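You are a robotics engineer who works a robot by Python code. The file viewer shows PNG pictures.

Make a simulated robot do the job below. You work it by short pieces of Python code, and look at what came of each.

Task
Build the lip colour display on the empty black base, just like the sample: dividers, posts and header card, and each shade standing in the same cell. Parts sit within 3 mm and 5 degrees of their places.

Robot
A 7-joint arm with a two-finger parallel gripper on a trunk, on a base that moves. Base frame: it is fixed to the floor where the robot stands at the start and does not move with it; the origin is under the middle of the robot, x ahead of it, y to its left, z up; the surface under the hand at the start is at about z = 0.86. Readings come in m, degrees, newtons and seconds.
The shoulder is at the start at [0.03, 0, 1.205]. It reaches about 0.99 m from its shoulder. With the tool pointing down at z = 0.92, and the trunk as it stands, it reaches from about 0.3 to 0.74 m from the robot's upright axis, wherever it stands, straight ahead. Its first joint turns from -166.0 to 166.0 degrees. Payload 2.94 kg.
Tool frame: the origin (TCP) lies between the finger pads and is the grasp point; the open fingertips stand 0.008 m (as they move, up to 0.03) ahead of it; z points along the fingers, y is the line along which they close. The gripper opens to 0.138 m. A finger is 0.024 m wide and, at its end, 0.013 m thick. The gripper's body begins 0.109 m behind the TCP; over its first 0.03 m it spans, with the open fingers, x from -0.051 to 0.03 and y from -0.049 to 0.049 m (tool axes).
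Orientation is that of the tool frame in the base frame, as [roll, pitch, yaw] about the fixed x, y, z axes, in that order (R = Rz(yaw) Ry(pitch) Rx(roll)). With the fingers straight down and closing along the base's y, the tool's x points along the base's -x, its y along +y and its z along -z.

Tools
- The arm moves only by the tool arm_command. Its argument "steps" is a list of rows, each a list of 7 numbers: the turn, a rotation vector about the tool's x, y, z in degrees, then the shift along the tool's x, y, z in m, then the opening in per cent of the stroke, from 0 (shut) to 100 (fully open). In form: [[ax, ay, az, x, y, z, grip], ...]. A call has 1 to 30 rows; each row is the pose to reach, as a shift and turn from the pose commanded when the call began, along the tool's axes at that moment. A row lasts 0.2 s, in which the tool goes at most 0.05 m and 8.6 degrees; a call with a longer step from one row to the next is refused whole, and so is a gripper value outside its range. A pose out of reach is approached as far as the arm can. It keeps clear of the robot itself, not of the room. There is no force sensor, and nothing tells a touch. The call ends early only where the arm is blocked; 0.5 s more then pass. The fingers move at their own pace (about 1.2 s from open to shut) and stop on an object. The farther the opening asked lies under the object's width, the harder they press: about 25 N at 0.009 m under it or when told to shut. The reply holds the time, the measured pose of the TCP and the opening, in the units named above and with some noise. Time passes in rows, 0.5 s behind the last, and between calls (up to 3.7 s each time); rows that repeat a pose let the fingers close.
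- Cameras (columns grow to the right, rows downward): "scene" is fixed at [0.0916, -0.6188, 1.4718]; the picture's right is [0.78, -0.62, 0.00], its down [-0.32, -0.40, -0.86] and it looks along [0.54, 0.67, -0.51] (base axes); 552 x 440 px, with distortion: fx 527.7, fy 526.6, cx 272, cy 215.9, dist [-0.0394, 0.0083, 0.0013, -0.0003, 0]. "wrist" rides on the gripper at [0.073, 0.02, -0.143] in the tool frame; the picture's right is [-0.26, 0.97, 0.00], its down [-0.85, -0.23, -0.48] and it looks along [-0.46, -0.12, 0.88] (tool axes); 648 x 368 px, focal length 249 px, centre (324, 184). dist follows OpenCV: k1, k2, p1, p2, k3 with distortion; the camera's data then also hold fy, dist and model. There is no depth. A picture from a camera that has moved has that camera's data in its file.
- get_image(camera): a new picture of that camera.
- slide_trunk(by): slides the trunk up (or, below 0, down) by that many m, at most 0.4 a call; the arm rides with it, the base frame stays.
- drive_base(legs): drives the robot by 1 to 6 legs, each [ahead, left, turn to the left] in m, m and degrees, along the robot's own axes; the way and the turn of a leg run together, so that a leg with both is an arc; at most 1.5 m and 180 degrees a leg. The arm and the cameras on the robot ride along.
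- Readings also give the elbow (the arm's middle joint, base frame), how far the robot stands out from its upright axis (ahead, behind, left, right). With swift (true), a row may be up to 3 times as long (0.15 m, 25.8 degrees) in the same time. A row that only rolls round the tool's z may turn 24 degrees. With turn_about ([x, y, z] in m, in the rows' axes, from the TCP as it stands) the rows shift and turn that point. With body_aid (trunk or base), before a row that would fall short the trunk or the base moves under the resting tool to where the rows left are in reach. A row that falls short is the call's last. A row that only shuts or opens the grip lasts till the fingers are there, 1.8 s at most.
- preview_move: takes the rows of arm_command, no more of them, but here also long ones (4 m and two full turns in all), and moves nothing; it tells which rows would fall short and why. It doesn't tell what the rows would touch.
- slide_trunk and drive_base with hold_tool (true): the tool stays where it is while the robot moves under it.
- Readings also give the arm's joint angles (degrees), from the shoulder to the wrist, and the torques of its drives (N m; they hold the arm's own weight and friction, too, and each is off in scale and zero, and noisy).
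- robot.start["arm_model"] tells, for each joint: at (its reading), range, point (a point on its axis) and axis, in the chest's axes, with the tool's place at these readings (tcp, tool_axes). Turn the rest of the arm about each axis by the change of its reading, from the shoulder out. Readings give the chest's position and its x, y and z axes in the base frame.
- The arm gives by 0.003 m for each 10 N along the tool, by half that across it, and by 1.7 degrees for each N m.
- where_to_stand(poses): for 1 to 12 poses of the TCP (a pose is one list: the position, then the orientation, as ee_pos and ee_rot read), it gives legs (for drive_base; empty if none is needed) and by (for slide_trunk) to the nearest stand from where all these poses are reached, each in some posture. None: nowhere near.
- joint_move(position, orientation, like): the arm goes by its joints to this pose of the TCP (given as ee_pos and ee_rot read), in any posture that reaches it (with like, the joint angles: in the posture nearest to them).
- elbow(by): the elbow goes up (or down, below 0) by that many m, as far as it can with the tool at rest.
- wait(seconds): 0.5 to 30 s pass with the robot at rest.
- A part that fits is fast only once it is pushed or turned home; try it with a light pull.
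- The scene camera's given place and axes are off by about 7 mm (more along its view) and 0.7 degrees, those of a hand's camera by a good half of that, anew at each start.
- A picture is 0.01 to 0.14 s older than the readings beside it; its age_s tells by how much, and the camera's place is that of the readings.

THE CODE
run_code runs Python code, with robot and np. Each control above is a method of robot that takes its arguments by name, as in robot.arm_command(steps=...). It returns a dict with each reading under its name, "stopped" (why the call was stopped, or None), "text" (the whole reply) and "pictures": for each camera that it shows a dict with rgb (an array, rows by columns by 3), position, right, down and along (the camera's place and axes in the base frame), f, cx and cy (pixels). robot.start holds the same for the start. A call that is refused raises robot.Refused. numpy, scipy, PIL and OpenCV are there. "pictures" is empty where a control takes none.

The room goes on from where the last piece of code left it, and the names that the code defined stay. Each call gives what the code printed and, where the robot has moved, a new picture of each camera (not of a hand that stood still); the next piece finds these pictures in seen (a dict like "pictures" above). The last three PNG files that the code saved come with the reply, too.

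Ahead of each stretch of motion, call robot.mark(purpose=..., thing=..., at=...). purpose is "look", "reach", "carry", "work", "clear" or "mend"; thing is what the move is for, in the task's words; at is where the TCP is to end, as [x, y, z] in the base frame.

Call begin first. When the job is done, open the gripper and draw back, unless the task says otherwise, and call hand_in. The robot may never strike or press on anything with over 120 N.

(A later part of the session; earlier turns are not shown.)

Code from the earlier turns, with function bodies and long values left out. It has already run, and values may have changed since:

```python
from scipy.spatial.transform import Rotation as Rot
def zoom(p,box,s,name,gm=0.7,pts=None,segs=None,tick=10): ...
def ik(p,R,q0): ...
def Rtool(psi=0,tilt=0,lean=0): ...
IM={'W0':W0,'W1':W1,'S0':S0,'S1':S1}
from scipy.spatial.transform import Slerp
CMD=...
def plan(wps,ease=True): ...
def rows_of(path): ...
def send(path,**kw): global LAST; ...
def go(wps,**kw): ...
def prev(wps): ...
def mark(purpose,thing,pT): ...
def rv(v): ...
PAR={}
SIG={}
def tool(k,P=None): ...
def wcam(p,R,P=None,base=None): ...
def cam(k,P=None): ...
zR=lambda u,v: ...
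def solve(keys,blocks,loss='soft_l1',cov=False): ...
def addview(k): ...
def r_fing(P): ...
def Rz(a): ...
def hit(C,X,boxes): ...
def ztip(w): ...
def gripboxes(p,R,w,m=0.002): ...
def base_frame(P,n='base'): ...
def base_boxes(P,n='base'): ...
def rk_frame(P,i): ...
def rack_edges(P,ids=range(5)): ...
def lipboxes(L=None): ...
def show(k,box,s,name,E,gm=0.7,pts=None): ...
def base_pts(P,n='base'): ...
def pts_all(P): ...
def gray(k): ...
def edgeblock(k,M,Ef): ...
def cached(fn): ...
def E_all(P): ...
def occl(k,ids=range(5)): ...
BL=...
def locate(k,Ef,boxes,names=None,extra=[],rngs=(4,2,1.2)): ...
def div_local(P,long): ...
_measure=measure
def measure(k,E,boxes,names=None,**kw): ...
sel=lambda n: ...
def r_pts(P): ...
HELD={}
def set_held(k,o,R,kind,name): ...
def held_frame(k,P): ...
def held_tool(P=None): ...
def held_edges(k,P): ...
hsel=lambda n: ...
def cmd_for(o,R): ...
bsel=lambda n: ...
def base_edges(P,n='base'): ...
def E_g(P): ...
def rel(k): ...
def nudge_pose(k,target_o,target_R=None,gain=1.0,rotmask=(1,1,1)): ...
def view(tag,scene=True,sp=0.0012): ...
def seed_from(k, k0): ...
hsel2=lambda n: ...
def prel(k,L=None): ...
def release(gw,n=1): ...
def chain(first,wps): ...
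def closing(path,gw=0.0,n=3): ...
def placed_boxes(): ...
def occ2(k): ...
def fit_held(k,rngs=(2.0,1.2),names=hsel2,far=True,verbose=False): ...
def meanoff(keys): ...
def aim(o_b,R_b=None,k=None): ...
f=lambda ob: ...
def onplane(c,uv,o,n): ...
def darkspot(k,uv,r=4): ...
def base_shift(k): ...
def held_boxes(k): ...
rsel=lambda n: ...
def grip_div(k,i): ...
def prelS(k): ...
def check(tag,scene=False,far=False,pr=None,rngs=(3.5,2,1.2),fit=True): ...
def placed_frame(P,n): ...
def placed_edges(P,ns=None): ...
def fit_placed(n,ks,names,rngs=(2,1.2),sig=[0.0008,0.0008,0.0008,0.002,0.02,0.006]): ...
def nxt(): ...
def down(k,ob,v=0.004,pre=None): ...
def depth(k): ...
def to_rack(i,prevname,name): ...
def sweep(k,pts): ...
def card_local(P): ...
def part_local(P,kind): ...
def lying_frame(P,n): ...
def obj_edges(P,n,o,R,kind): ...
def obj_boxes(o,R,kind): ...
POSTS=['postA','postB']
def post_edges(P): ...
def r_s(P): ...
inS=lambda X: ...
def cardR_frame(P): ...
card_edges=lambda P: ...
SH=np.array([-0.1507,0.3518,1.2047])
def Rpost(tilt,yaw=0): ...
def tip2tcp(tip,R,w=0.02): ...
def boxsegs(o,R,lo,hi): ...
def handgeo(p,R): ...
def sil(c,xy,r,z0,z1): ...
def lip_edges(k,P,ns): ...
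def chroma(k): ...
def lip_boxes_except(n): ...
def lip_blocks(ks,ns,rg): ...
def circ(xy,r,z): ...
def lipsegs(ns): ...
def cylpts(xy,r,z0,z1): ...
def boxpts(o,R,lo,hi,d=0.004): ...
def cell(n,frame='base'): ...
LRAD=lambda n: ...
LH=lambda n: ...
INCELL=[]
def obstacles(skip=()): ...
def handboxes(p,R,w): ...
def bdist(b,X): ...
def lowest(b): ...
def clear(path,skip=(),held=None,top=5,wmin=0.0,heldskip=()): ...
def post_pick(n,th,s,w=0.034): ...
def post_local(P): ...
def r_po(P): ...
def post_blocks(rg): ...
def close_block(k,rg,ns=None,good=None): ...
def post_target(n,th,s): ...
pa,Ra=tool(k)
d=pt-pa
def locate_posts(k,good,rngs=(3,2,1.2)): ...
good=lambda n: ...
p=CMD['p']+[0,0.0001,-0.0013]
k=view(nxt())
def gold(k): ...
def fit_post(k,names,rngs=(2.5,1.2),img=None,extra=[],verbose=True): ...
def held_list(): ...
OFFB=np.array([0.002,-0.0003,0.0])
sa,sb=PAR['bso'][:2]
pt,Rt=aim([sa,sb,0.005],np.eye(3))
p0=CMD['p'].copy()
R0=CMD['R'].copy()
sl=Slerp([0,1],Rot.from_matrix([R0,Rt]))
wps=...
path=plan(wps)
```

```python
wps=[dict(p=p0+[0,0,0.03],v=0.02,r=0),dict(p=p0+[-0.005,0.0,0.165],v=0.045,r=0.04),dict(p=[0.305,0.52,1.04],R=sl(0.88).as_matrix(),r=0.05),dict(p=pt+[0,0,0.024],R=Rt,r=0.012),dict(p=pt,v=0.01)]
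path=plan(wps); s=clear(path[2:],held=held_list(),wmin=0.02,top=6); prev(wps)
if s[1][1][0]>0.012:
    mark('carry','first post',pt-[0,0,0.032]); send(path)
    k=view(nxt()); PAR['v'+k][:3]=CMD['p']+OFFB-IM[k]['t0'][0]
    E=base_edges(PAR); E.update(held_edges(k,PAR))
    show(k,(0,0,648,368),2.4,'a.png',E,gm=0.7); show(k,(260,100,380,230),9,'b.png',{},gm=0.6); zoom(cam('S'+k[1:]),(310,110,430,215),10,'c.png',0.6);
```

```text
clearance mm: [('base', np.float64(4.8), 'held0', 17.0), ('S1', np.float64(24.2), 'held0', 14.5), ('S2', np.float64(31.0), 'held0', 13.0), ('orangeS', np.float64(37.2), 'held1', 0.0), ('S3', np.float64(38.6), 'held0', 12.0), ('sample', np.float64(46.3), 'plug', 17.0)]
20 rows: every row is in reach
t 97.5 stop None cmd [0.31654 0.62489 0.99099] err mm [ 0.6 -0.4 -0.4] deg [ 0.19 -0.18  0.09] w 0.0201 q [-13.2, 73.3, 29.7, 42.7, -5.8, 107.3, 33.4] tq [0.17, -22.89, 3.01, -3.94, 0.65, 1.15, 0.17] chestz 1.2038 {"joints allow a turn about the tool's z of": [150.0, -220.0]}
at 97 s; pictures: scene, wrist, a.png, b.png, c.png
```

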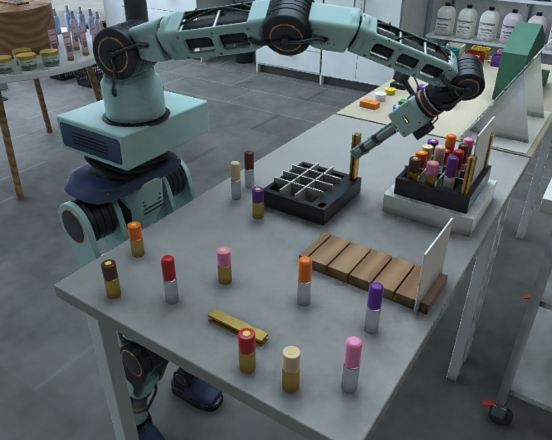

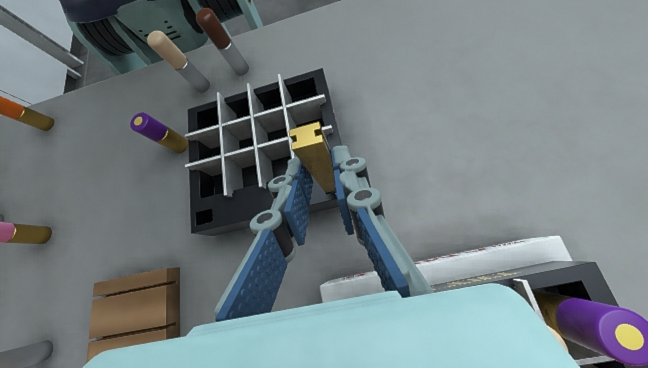

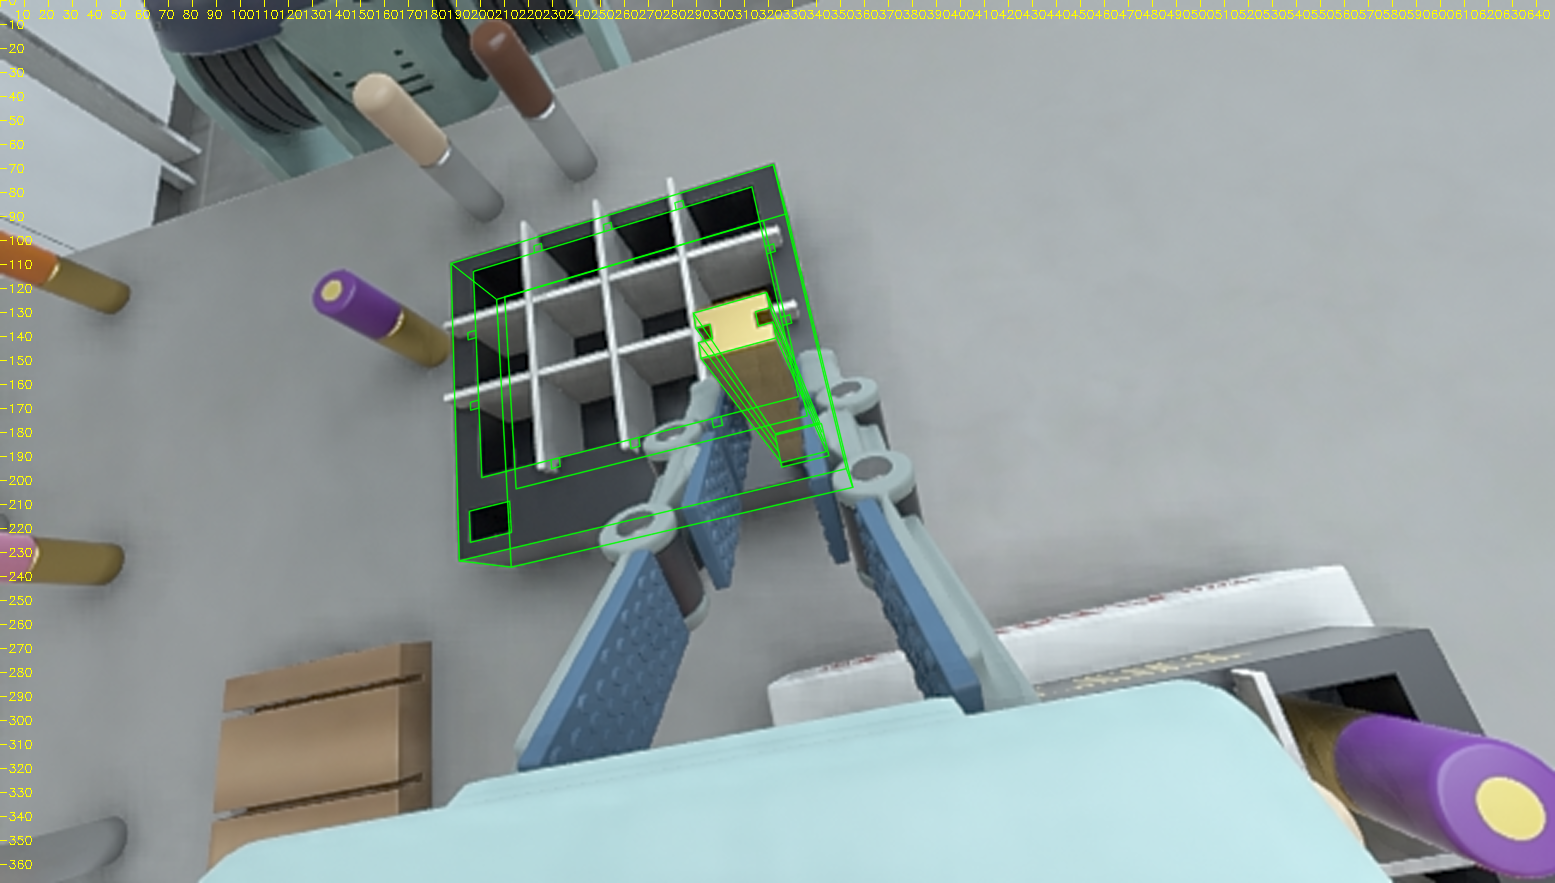

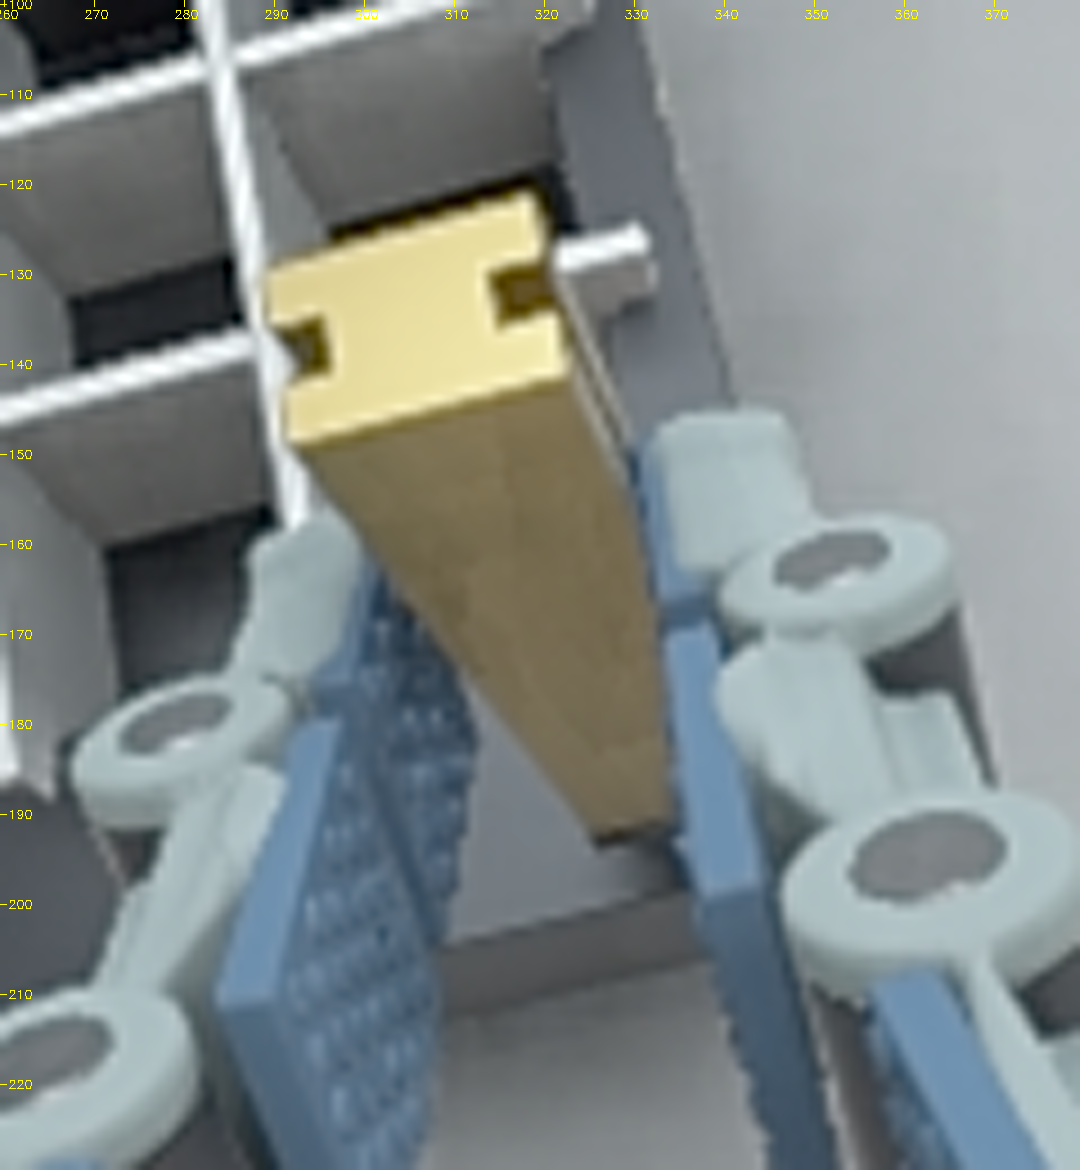

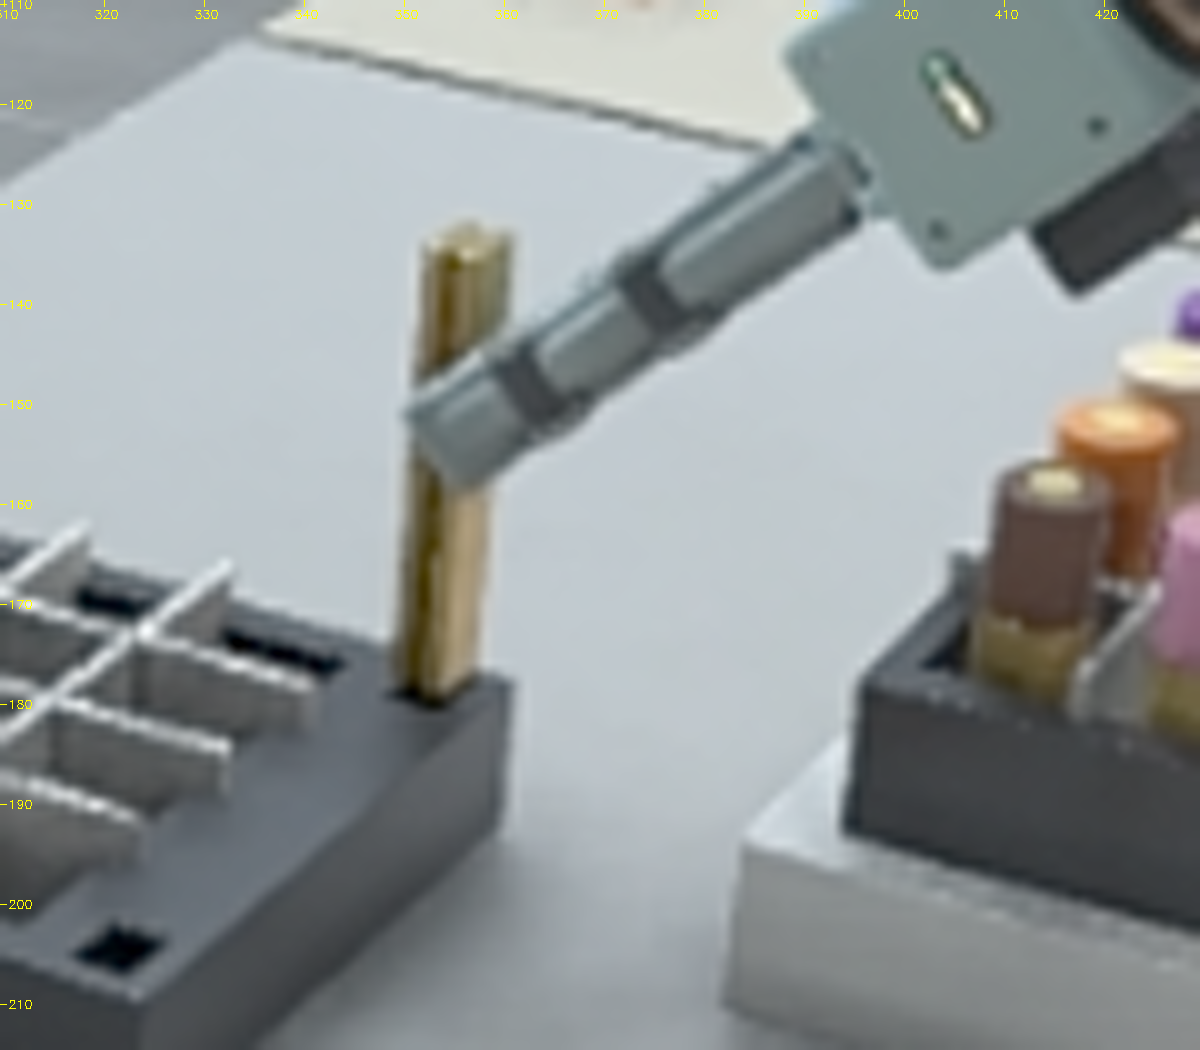

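```python
bsel2=lambda n:n.startswith('base') and (n[5] in'ot' or n[5:7] in('sr','sl') or n[5:] in('iF','iB','iR','iL'))
def occ2(k):
    kk='W'+k[1:]; B=base_boxes(PAR)+gripboxes(*tool(kk),IM[kk]['rd']['gripper_width'],m=0.001)+placed_boxes()+lip_boxes_except('')
    bo,bR=base_frame(PAR)
    for n in INCELL: c=cell(n); B.append((c,np.eye(3),[-.013,-.013,-0.027],[.013,.013,LH(n)-0.025]))
    return B+(held_boxes(k) if HELD else [])
locate(k,base_edges,occ2,bsel2,rngs=(3,2,1.2)); print(BL[k](PAR,True))
def prelP(k):
    o,R=rel(k); print('foot',np.round(o*1000,2),'socket',np.round(PAR['bso'][:2]*1000,2),'rot',np.round(Rot.from_matrix(R).as_rotvec(degrees=True),2),'top',np.round((o+R@[0,0,0.11])*1000,2))
prelP(k)
TOPE=('topf','topb','capebL','capefL','capefR','capgbL','capgfL','capgbR','capgfR','capdL','capdR')
def fit_post2(k,extra=[],rngs=(1.5,1.2)):
    for rg in rngs:
        B=gripboxes(*tool(k),0.02,m=0.0005)+held_boxes(k); E=held_edges(k,PAR)
        M=measure(k,E,B,names=lambda n:n[5:] in TOPE and n[5:]!='capefR',rng=rg)+measure(k,E,B,names=lambda n:n[5:] in('lbR',),rng=rg,img=gold(k))+measure(k,E,B,names=lambda n:n[5:] in('botb',),rng=rg,img=chroma(k))
        b=edgeblock(k,M,lambda P:held_edges(k,P)); sd=solve(['held']+extra,[b],loss='cauchy')
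    print('held',np.round(PAR['held']*1000,2),'sd',np.round(sd['held']*1000,2),b(PAR,True)); return M
h44=PAR['held'].copy()
SIG['pdim']=(PAR['pdim'].copy(),np.array([0.0002,0.0001,0.0001,0.0005,0.0005]))
M=fit_post2(k,extra=['pdim']); print(PAR['pdim']); prelP(k)
ks='S'+k[1:]
Ms=_measure(ks,held_edges(k,PAR),gripboxes(*tool(k),0.02,m=0.003)+held_boxes(k),names=lambda n:n[5:] in('lfR','lbL'),rng=1.2,img=chroma(ks)); print('scene',edgeblock(ks,Ms,lambda P:held_edges(k,P))(PAR,True))
Ms=_measure(ks,base_edges(PAR),occ2(ks),names=bsel2,rng=1.2); print('scene',edgeblock(ks,Ms,base_edges)(PAR,True))
E=base_edges(PAR); E.update(held_edges(k,PAR))
show(k,(280,110,360,210),12,'a.png',E,gm=0.6,pts=[m[2] for m in M]); show(ks,(340,125,370,190),18,'b.png',E,gm=0.6);
```

```text
W45 tool [0.3184  0.62363 0.98988] minus cmd mm [ 1.86 -1.25 -1.11] deg [ 0.28 -0.08  0.11] sd [0.13 0.14 0.17 0.81 0.78 0.62] read-cmd [ 1.45 -1.09 -0.39]
{'base:iB': (0.13, 16), 'base:iF': (0.03, 38), 'base:iL': (-0.04, 19), 'base:iR': (0.03, 24), 'base:oB': (-0.12, 18), 'base:oF': (-0.07, 47), 'base:oL': (0.25, 32), 'base:oR': (-0.07, 44), 'base:slB': (-0.64, 2), 'base:srB': (0.2, 5), 'base:srF': (0.14, 5), 'base:srL': (-0.07, 3), 'base:srR': (0.54, 3), 'base:tB': (-0.04, 12), 'base:tL': (-0.24, 24)}
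foot [80.98 74.52  3.84] socket [80.95 75.1 ] rot [ 0.27 -0.12  0.07] top [ 80.75  74.01 113.84]
held [-0.11  1.2   0.17 -9.72  0.05 -3.67] sd [0.32 0.21 0.57 3.55 2.41 2.74] {'held:botb': (-0.08, 3), 'held:capdL': (-0.06, 4), 'held:capdR': (-0.04, 4), 'held:capebL': (0.04, 4), 'held:capefL': (0.07, 4), 'held:capgbL': (0.03, 4), 'held:capgbR': (-0.14, 4), 'held:capgfL': (0.19, 4), 'held:capgfR': (0.01, 4), 'held:lbR': (0.03, 20), 'held:topb': (0.02, 11), 'held:topf': (0.13, 10)}
[0.00683 0.0098  0.10965 0.00223 0.00401]
foot [80.76 75.2   3.99] socket [80.95 75.1 ] rot [ 0.69  0.08 -0.64] top [ 80.89  73.86 113.98]
scene {'held:lbL': (0.26, 8), 'held:lfR': (-1.18, 11)}
scene {'base:iB': (-0.02, 7), 'base:iF': (0.05, 4), 'base:iL': (-0.02, 12), 'base:iR': (0.15, 11), 'base:oB': (0.1, 13), 'base:oF': (-0.03, 10), 'base:oL': (0.0, 15), 'base:oR': (-0.12, 22), 'base:slR': (0.1, 2), 'base:srB': (0.02, 2), 'base:srF': (0.03, 2), 'base:srL': (-0.22, 2), 'base:srR': (0.21, 2), 'base:tB': (-0.03, 18), 'base:tR': (-0.16, 22)}
at 97 s; pictures: a.png, b.png
```

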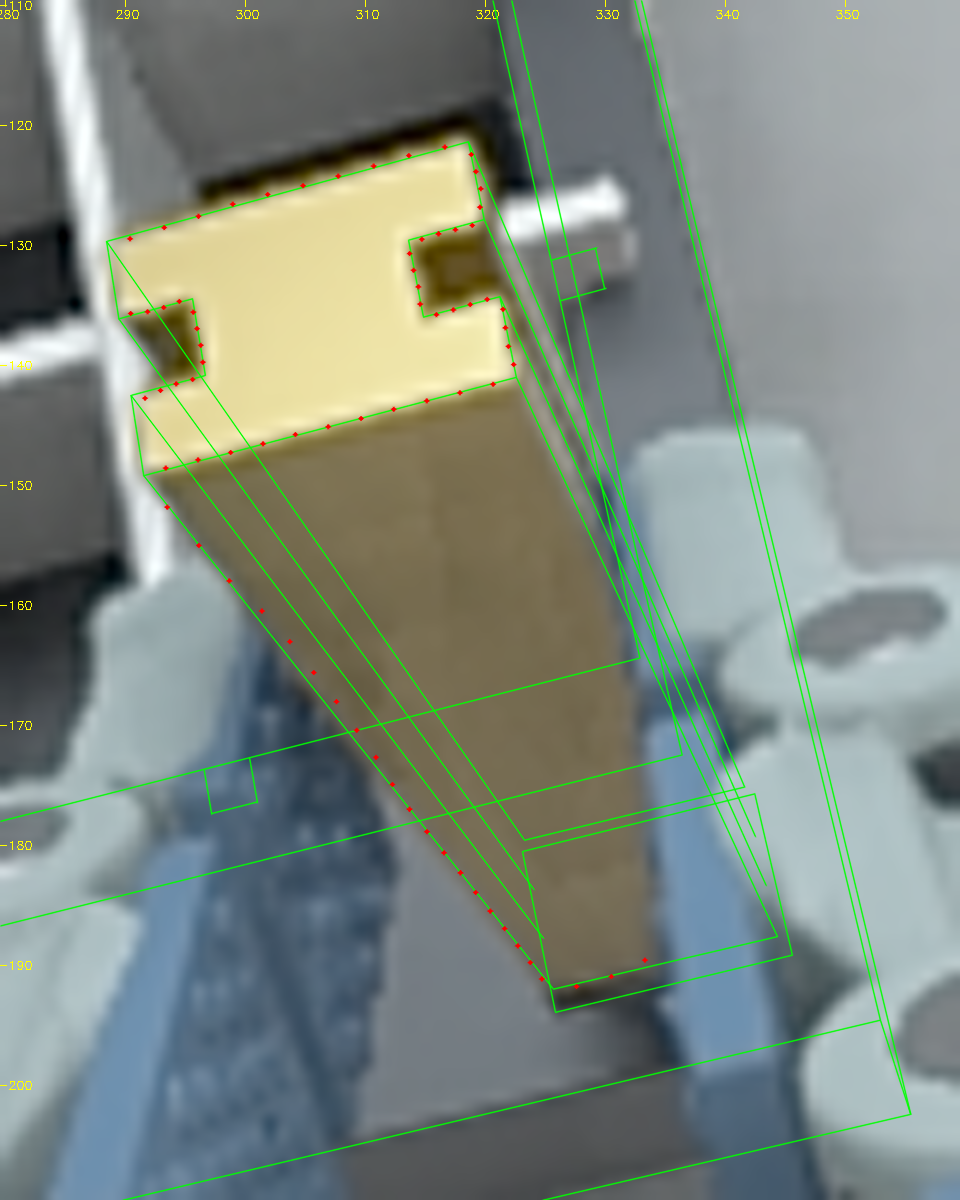

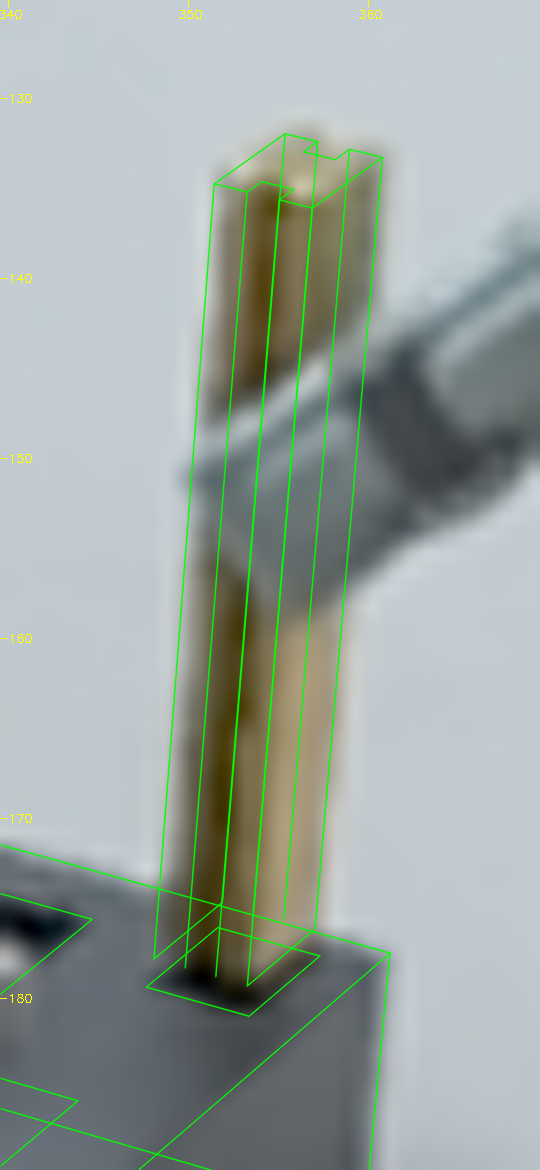

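```python
Ms=[m for m in _measure(ks,held_edges(k,PAR),gripboxes(*tool(k),0.02,m=0.003)+held_boxes(k),names=lambda n:n[5:] in('lfR','lbL'),rng=1.5) if m[1]>0.15]; print('scene',edgeblock(ks,Ms,lambda P:held_edges(k,P))(PAR,True),[(m[0],np.round(m[3],1)) for m in Ms[::6]])
OFFB=np.array([0.0019,-0.0008,-0.0006])
p1,R1=aim([sa,sb-0.0001,0.003],rv([np.radians(0.15),0,np.radians(-0.25)])); p2,_=aim([sa,sb-0.0001,-0.003],rv([np.radians(0.15),0,np.radians(-0.25)])); print((p1-CMD['p'])*1000,Rot.from_matrix(R1@CMD['R'].T).as_rotvec(degrees=True))
r=send([(p1,R1,0),((p1+p2)/2,R1,0),(p2,R1,0)])
def checkP(scene=False):
    k=view(nxt(),scene=scene); PAR['v'+k][:3]=CMD['p']+OFFB-IM[k]['t0'][0]; locate(k,base_edges,occ2,bsel2,rngs=(3,2,1.2)); fit_post2(k); prelP(k); return k
k=checkP(True)
show(k,(280,110,360,210),10,'a.png',{},gm=0.6);
```

```text
scene {'held:lbL': (-0.23, 6), 'held:lfR': (-0.55, 10)} [('held:lfR', array([1. , 0.1])), ('held:lfR', array([1. , 0.1])), ('held:lbL', array([1. , 0.1]))]
[ 0.03868  0.33613 -1.46267] [-0.27557 -0.19341  0.4571 ]
t 98.2 stop None cmd [0.31658 0.62522 0.98353] err mm [ 0.4 -0.7  2.8] deg [-0.17  0.22  0.17] w 0.0201 q [-14.0, 74.5, 29.3, 40.9, -6.2, 108.2, 33.2] tq [-0.08, -19.4, 2.08, -3.66, 0.13, 0.23, 0.19] chestz 1.2045 {"joints allow a turn about the tool's z of": [150.0, -220.0]}
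W46 tool [0.31894 0.6241  0.98523] minus cmd mm [ 2.36 -1.13  1.71] deg [0.   0.27 0.11] sd [0.12 0.13 0.17 0.8  0.77 0.61] read-cmd [ 2.71 -0.92  1.08]
held [-0.04  1.05  0.53 -7.87  1.72 -4.34] sd [0.23 0.21 0.38 3.37 2.24 2.68] {'held:botb': (-0.04, 2), 'held:capdL': (-0.01, 4), 'held:capdR': (-0.01, 4), 'held:capebL': (0.0, 4), 'held:capefL': (-0.11, 4), 'held:capgbL': (0.03, 4), 'held:capgbR': (-0.09, 4), 'held:capgfL': (0.19, 4), 'held:capgfR': (0.03, 4), 'held:lbR': (0.03, 19), 'held:topb': (0.02, 11), 'held:topf': (0.11, 10)}
foot [80.75 74.48 -0.8 ] socket [80.95 75.1 ] rot [ 0.09  0.33 -0.08] top [ 81.39  74.3  109.2 ]
at 98 s; pictures: scene, wrist, a.png
```

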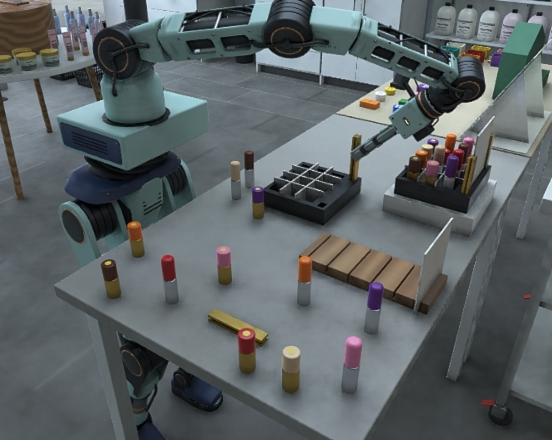

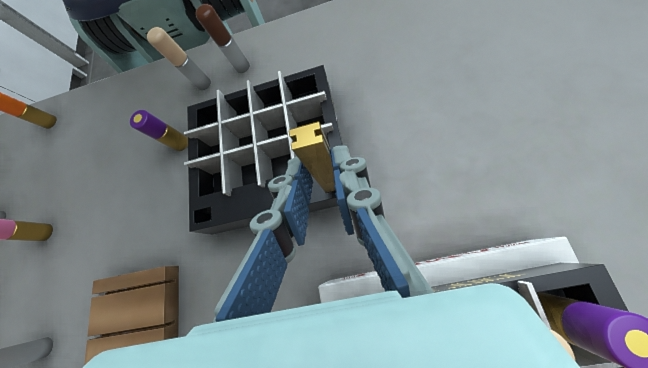

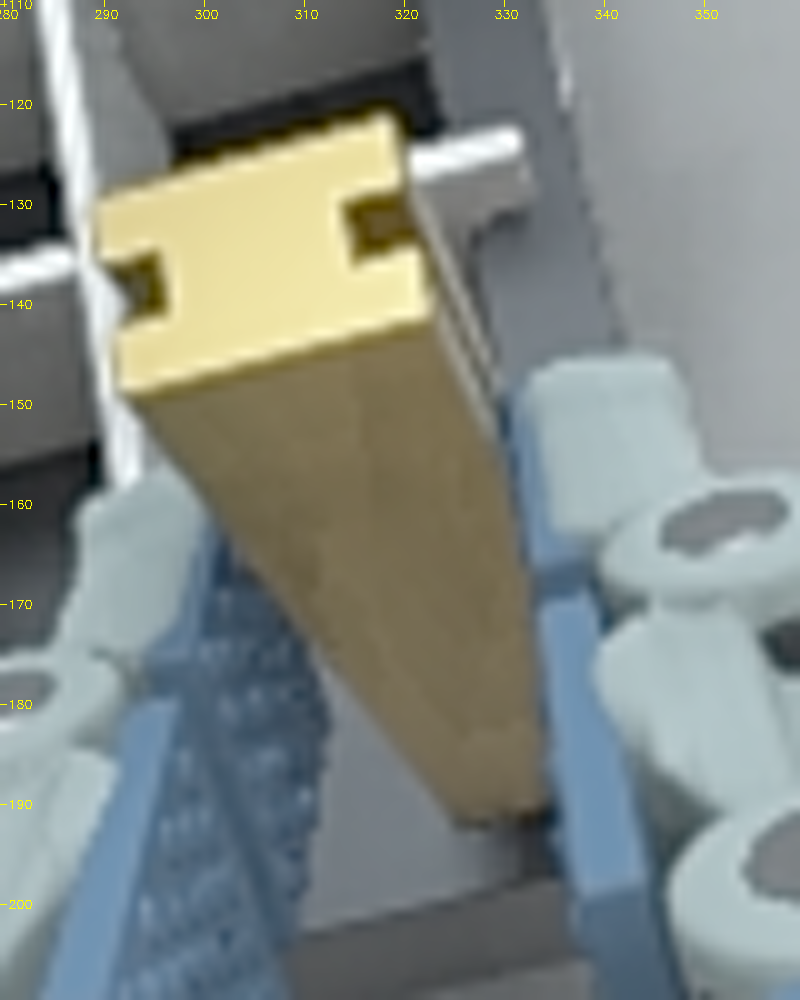

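```python
OFFB=np.array([0.0020,-0.0011,-0.0006])
sweep(k,[[sa,sb-0.0002,-0.0007],[sa,sb+0.0002,-0.0014],[sa,sb+0.0006,-0.0018],[sa,sb+0.001,-0.002],[sa,sb+0.0002,-0.0035]])
k=checkP(False)
show(k,(280,110,360,210),10,'a.png',{},gm=0.6);
```

```text
t 99.4 stop None cmd [0.31713 0.62602 0.98313] err mm [ 0.5 -1.3  3.5] deg [-0.24  0.22  0.24] w 0.0201 q [-14.3, 74.9, 29.2, 40.1, -6.2, 108.6, 33.2] tq [0.08, -18.95, 2.01, -3.62, 0.09, -0.01, 0.18] chestz 1.2044 {"joints allow a turn about the tool's z of": [150.0, -220.0]}
W47 tool [0.3197  0.62534 0.9855 ] minus cmd mm [ 2.57 -0.68  2.37] deg [-0.09  0.21  0.12] sd [0.13 0.14 0.18 0.8  0.79 0.64] read-cmd [ 2.1  -1.96  3.02]
held [ 0.07  0.93  0.67 -6.7   3.29 -4.27] sd [0.22 0.2  0.37 3.34 2.06 2.67] {'held:botb': (0.08, 3), 'held:capdL': (-0.0, 4), 'held:capdR': (0.02, 4), 'held:capebL': (-0.01, 4), 'held:capefL': (-0.19, 4), 'held:capgbL': (0.04, 4), 'held:capgbR': (-0.1, 4), 'held:capgfL': (0.2, 4), 'held:capgfR': (0.03, 4), 'held:lbR': (-0.01, 18), 'held:topb': (0.04, 11), 'held:topf': (0.1, 10)}
foot [81.43 75.46 -0.57] socket [80.95 75.1 ] rot [-0.05  0.36 -0.03] top [ 82.12  75.55 109.42]
at 99 s; pictures: scene, wrist, a.png
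```

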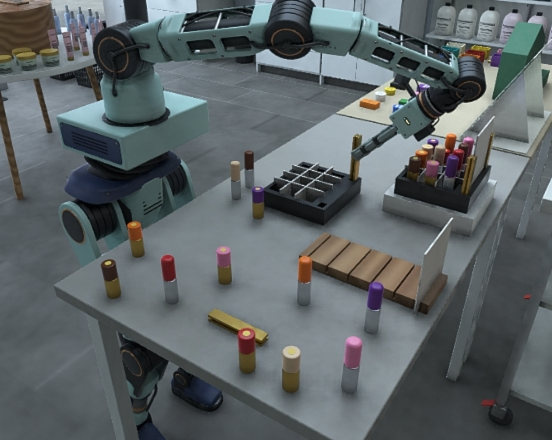

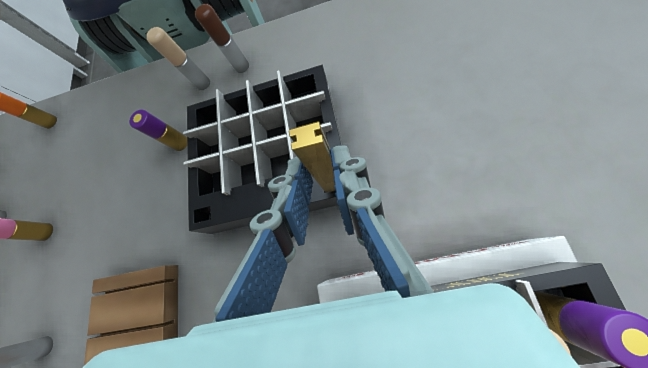

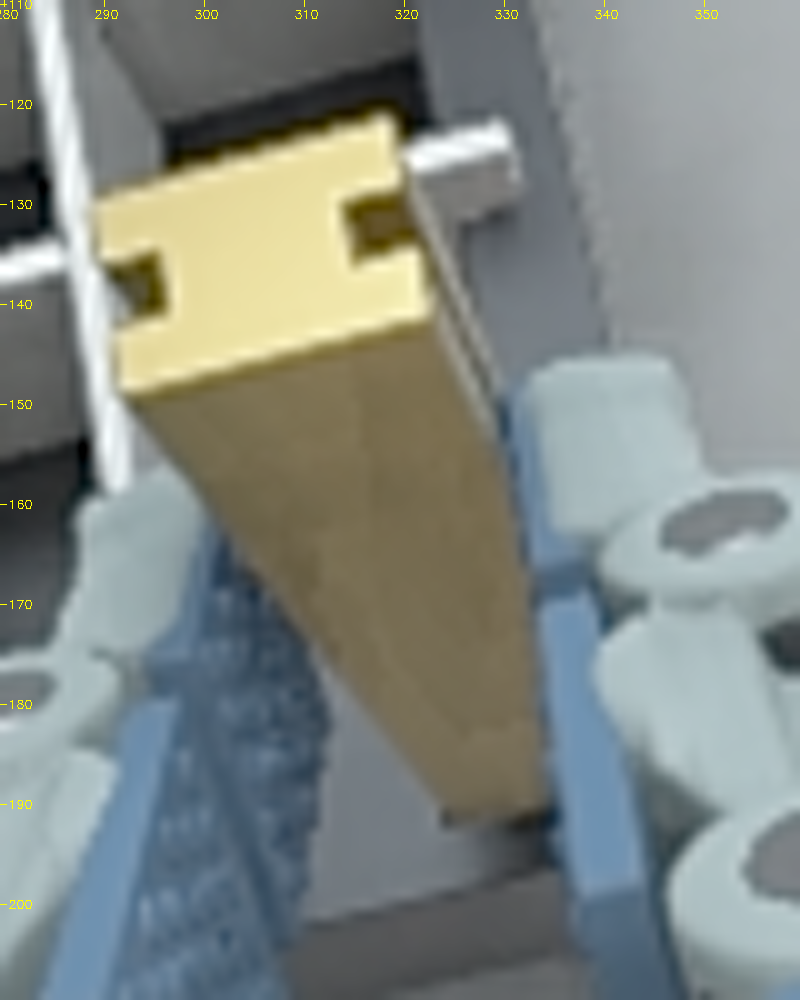

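```python
OFFB=np.array([0.0023,-0.0010,-0.0006])
sweep(k,[[sa,sb,-0.0007],[sa-0.0004,sb,-0.0014],[sa-0.0008,sb,-0.0018],[sa-0.0012,sb,-0.002],[sa-0.0016,sb,-0.002],[sa-0.0006,sb,-0.003]])
k=checkP(False)
show(k,(280,110,360,210),10,'a.png',{},gm=0.6);
```

```text
t 100.7 stop None cmd [0.31632 0.62598 0.98367] err mm [1.3 0.2 2.2] deg [-0.17  0.02 -0.03] w 0.0201 q [-14.1, 74.5, 29.2, 40.9, -6.2, 108.1, 33.3] tq [-0.46, -19.89, 2.14, -3.21, 0.17, 0.41, 0.18] chestz 1.2044 {"joints allow a turn about the tool's z of": [150.0, -220.0]}
W48 tool [0.31882 0.62546 0.98552] minus cmd mm [ 2.51 -0.52  1.85] deg [-0.05  0.02  0.11] sd [0.13 0.14 0.17 0.8  0.78 0.62] read-cmd [ 2.05 -1.27  2.47]
held [-0.    1.05  0.5  -7.42  2.01 -4.87] sd [0.23 0.22 0.39 3.41 2.27 2.67] {'held:botb': (-0.04, 2), 'held:capdL': (0.01, 4), 'held:capdR': (0.01, 4), 'held:capebL': (-0.0, 4), 'held:capefL': (-0.16, 4), 'held:capgbL': (0.0, 4), 'held:capgbR': (-0.11, 4), 'held:capgfL': (0.21, 4), 'held:capgfR': (0.02, 4), 'held:lbR': (0.0, 18), 'held:topb': (0.03, 11), 'held:topf': (0.11, 10)}
foot [81.02 75.78 -0.57] socket [80.95 75.1 ] rot [ 0.05  0.09 -0.04] top [ 81.2   75.68 109.43]
at 101 s; pictures: scene, wrist, a.png
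```

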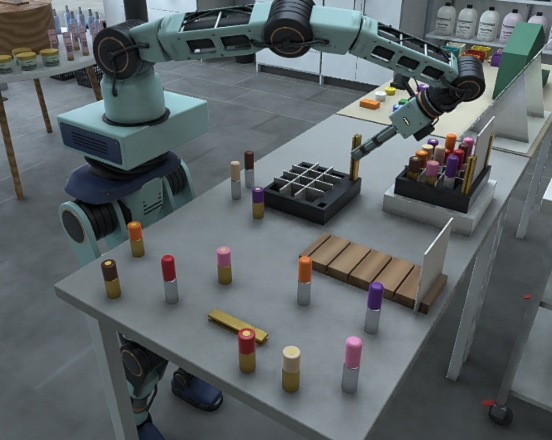

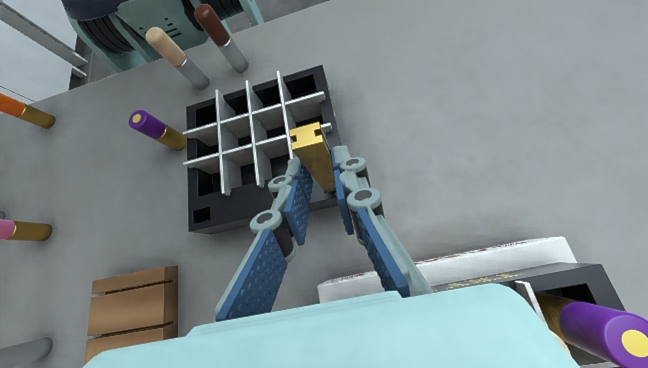

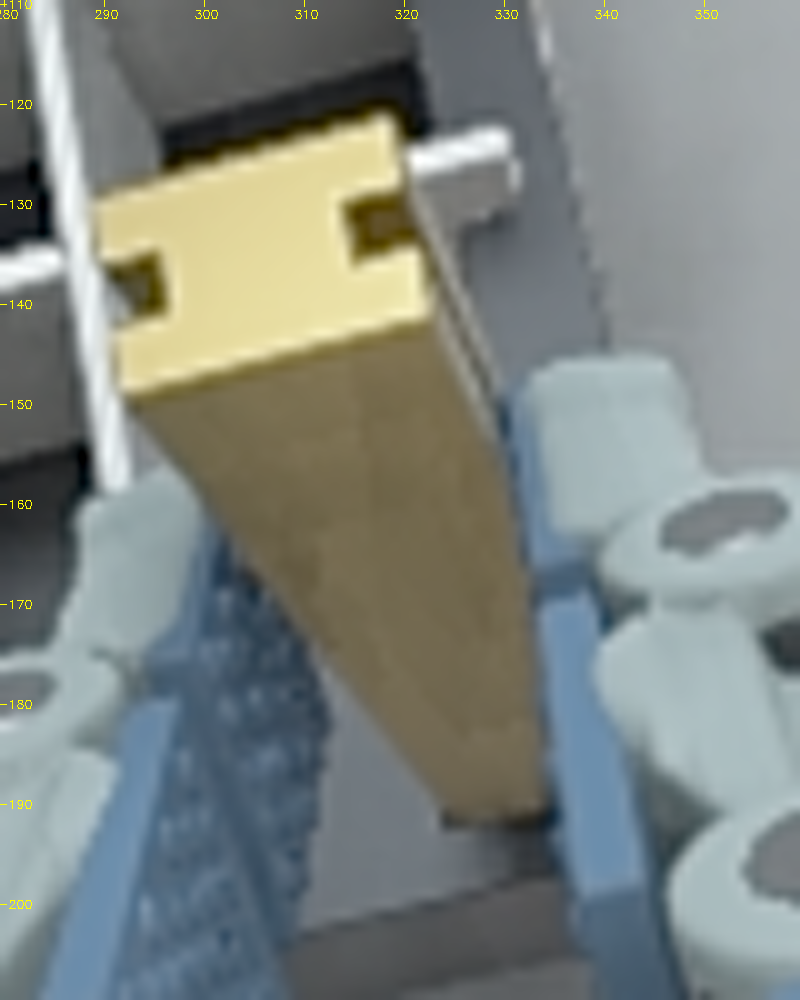

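```python
mark('mend','first post',CMD['p']-[0,0,0.003])
def corner_in(sa,sb,sgn_b=1,lean=3.0,lift=True):
    T=rv([np.radians(lean)*sgn_b,-np.radians(lean),0]); H=rv([np.radians(lean)*sgn_b*0.5,-np.radians(lean)*0.5,0]); s=sgn_b
    seq=([([sa+0.0006,sb+s*0.0006,0.0012],H)] if lift else [])+[([sa+0.0011,sb+s*0.0011,0.0012],T),([sa+0.0011,sb+s*0.0011,-0.0016],T),([sa+0.0002,sb+s*0.0002,-0.002],T),([sa-0.0007,sb-s*0.0007,-0.0023],T),([sa-0.0015,sb-s*0.0015,-0.0026],T),([sa-0.0008,sb-s*0.0008,-0.0034],H),([sa,sb,-0.004],np.eye(3))]
    return [(*aim(o,R),0.0) for o,R in seq]
OFFB=np.array([0.0023,-0.0009,-0.0006])
path=corner_in(sa,sb); print(robot.preview_move(steps=[[float(x) for x in r_] for r_ in rows_of(path)])['text']); clear(path,wmin=0.02,top=2)
send(path); k=checkP(False)
show(k,(280,110,360,210),10,'a.png',{},gm=0.6);
```

```text
every row is in reach
clearance mm: [('sample', np.float64(38.6), 'plug', 7.0), ('S1', np.float64(47.2), 'tip-', 5.0)]
t 102.8 stop None cmd [0.31632 0.62578 0.98273] err mm [-0.9 -1.1  0.7] deg [-0.06 -0.07  0.06] w 0.0201 q [-14.0, 74.3, 28.9, 41.8, -6.1, 107.3, 33.1] tq [0.42, -22.62, 3.16, -4.19, 0.63, 1.16, 0.19] chestz 1.2044 {"joints allow a turn about the tool's z of": [150.0, -220.0]}
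W49 tool [0.31834 0.62529 0.98187] minus cmd mm [ 2.02 -0.49 -0.86] deg [0.08 0.08 0.  ] sd [0.12 0.13 0.17 0.8  0.76 0.62] read-cmd [ 0.69 -0.3  -0.7 ]
held [ 0.36  0.63  1.18 -3.37  7.47 -4.1 ] sd [0.22 0.2  0.38 3.31 2.15 2.68] {'held:botb': (0.31, 3), 'held:capdL': (0.04, 4), 'held:capdR': (0.02, 4), 'held:capebL': (-0.02, 4), 'held:capefL': (-0.24, 4), 'held:capgbL': (0.0, 4), 'held:capgbR': (-0.06, 4), 'held:capgfL': (0.22, 4), 'held:capgfR': (0.02, 4), 'held:lbR': (0.0, 14), 'held:topb': (0.03, 11), 'held:topf': (0.09, 10)}
foot [79.87 75.21 -4.47] socket [80.95 75.1 ] rot [-0.12  0.36  0.09] top [ 80.56  75.45 105.53]
at 103 s; pictures: scene, wrist, a.png
```

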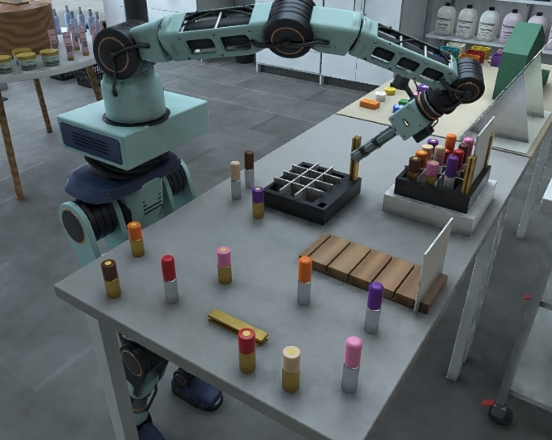

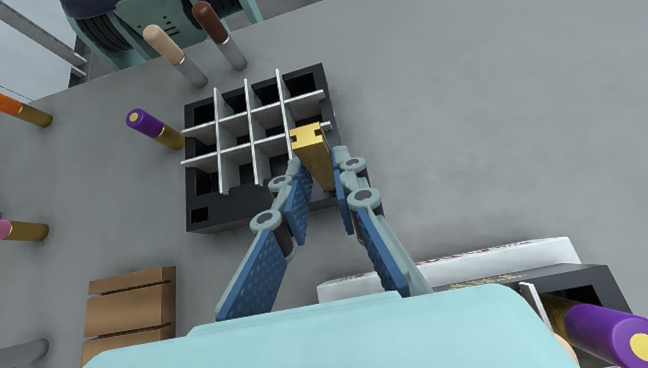

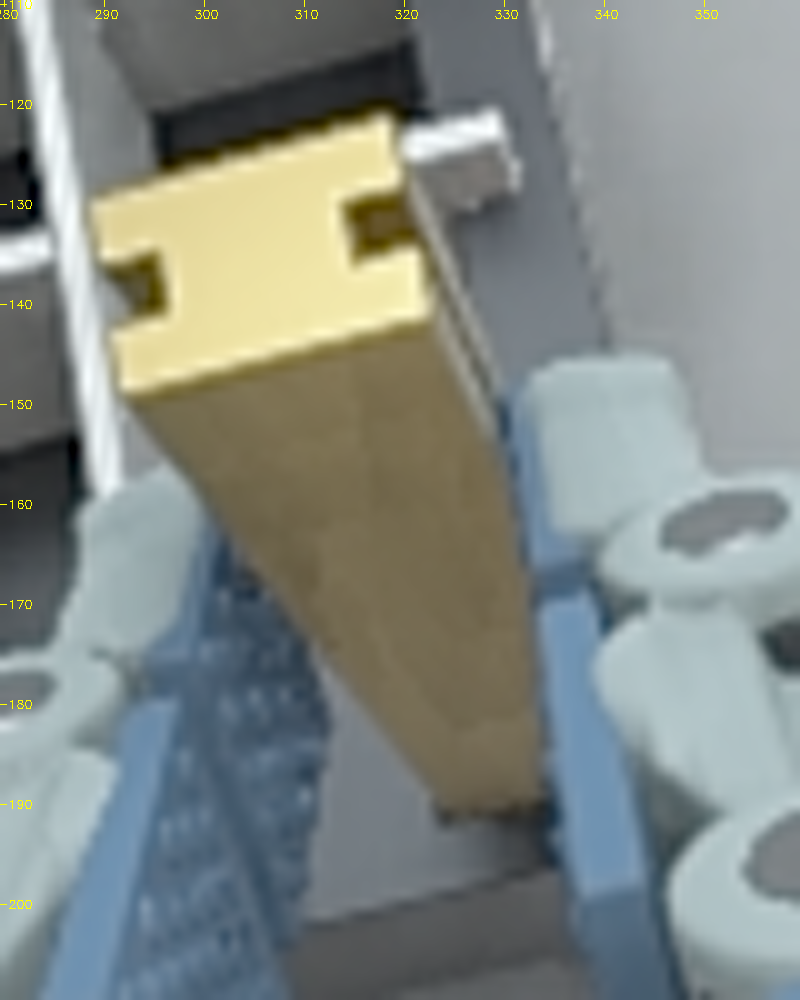

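```python
h48=np.array([0.0,1.05,0.5,-7.42,2.01,-4.87])/1000; PAR['held'][:]=h48
def fit_post3(k):
    SIG['held']=(PAR['held'].copy(),np.array([0.0005,0.0005,0.0005,0.005,0.005,0.005]))
    B=gripboxes(*tool(k),0.02,m=0.0005)+held_boxes(k); E=held_edges(k,PAR)
    M=measure(k,E,B,names=lambda n:n[5:] in TOPE and n[5:]!='capefR',rng=1.5)+[m for m in measure(k,E,B,names=lambda n:n[5:] in('lbR',),rng=1.5,img=gold(k)) if m[1]>0.3]
    solve(['held'],[edgeblock(k,M,lambda P:held_edges(k,P))],loss='cauchy'); print('held',np.round(PAR['held']*1000,2))
def checkP3(scene=False):
    k=view(nxt(),scene=scene); PAR['v'+k][:3]=CMD['p']+OFFB-IM[k]['t0'][0]; locate(k,base_edges,occ2,bsel2,rngs=(3,2,1.2)); fit_post3(k); prelP(k); return k
mark('carry','first post',CMD['p']-[0,0,0.025])
p,_=aim([sa,sb+0.0001,-0.029],None,k); clear([(p,CMD['R'],0.034)],top=2)
down(k,[sa,sb+0.0001,-0.029],v=0.005); k=checkP3(True)
zoom(cam('S'+k[1:]),(310,110,430,215),10,'c.png',0.6);
```

```text
clearance mm: [('sample', np.float64(13.5), 'plug', 0.0), ('base', np.float64(27.7), 'tip+', 0.0)]
t 104.3 stop None cmd [0.31638 0.62576 0.95771] err mm [ 0.2 -0.1  0.7] deg [ 0.01  0.03 -0.11] w 0.0201 q [-14.4, 76.6, 28.3, 40.9, -6.4, 105.8, 32.2] tq [0.86, -22.56, 2.94, -3.93, 0.53, 1.04, 0.15] chestz 1.2044 {"joints allow a turn about the tool's z of": [150.0, -220.0]}
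W50 tool [0.31822 0.62535 0.95809] minus cmd mm [ 1.84 -0.41  0.38] deg [ 0.19 -0.01  0.03] sd [0.1  0.11 0.15 0.75 0.68 0.59] read-cmd [ 1.31 -0.31 -0.85]
held [-0.16  1.09  0.85 -9.69  1.67 -3.51]
foot [ 80.5   75.88 -28.42] socket [80.95 75.1 ] rot [ 0.22 -0.07 -0.16] top [80.37 75.47 81.58]
at 104 s; pictures: scene, wrist, c.png
```

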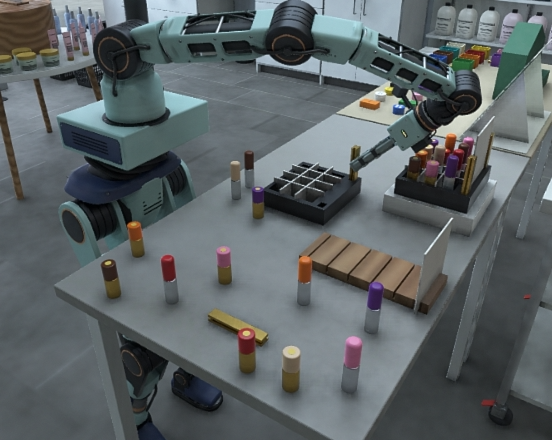

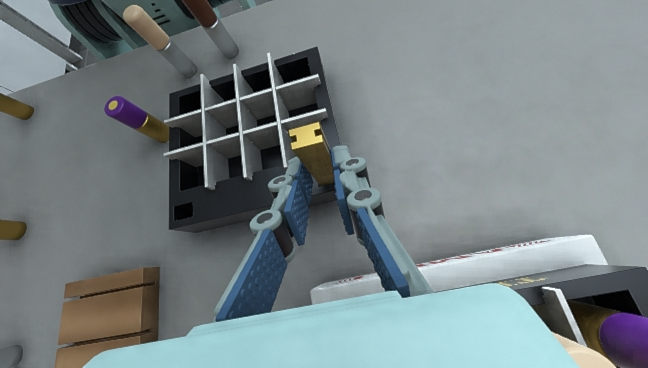

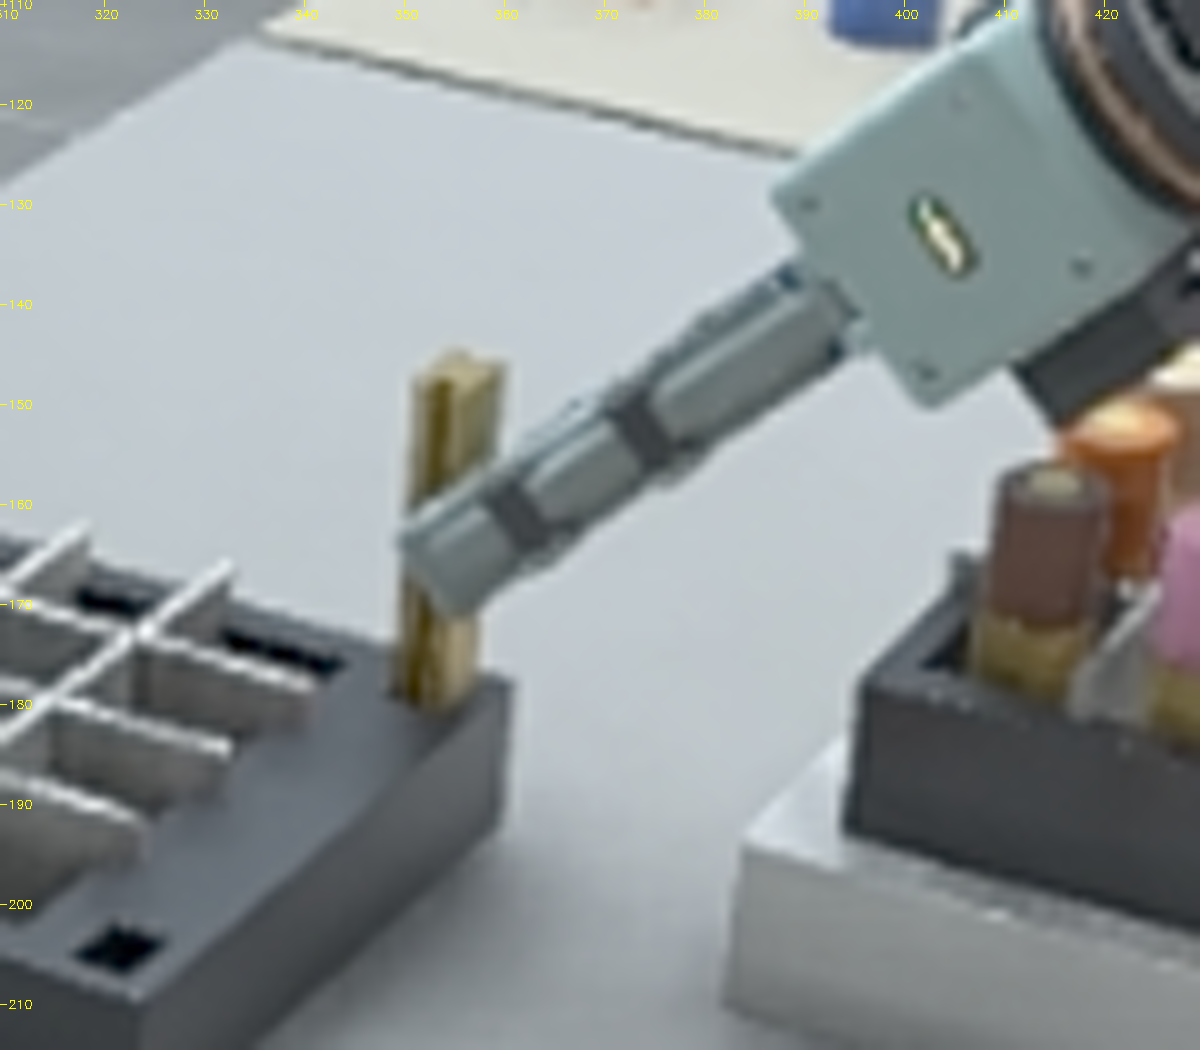

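```python
mark('work','first post',CMD['p']-[0,0,0.0015])
send([(CMD['p']+[0.0002,-0.0001,-0.0016],CMD['R'],0)]); k=checkP3(False)
```

```text
t 104.7 stop None cmd [0.31658 0.62566 0.95611] err mm [ 0.3 -0.1  2.2] deg [0.01 0.23 0.09] w 0.0201 q [-14.6, 77.1, 28.3, 39.9, -6.4, 106.4, 32.2] tq [-0.03, -20.88, 2.31, -4.09, 0.23, -0.02, 0.18] chestz 1.2044 {"joints allow a turn about the tool's z of": [150.0, -220.0]}
W51 tool [0.31853 0.62501 0.95741] minus cmd mm [ 1.95 -0.64  1.3 ] deg [ 0.21  0.15 -0.03] sd [0.1  0.11 0.15 0.75 0.68 0.57] read-cmd [ 1.44 -0.27  1.99]
held [ -0.21   1.11   1.06 -10.71   1.73  -3.02]
foot [ 80.45  75.62 -29.21] socket [80.95 75.1 ] rot [ 0.26  0.09 -0.28] top [80.63 75.13 80.79]
at 105 s; pictures: scene, wrist
```

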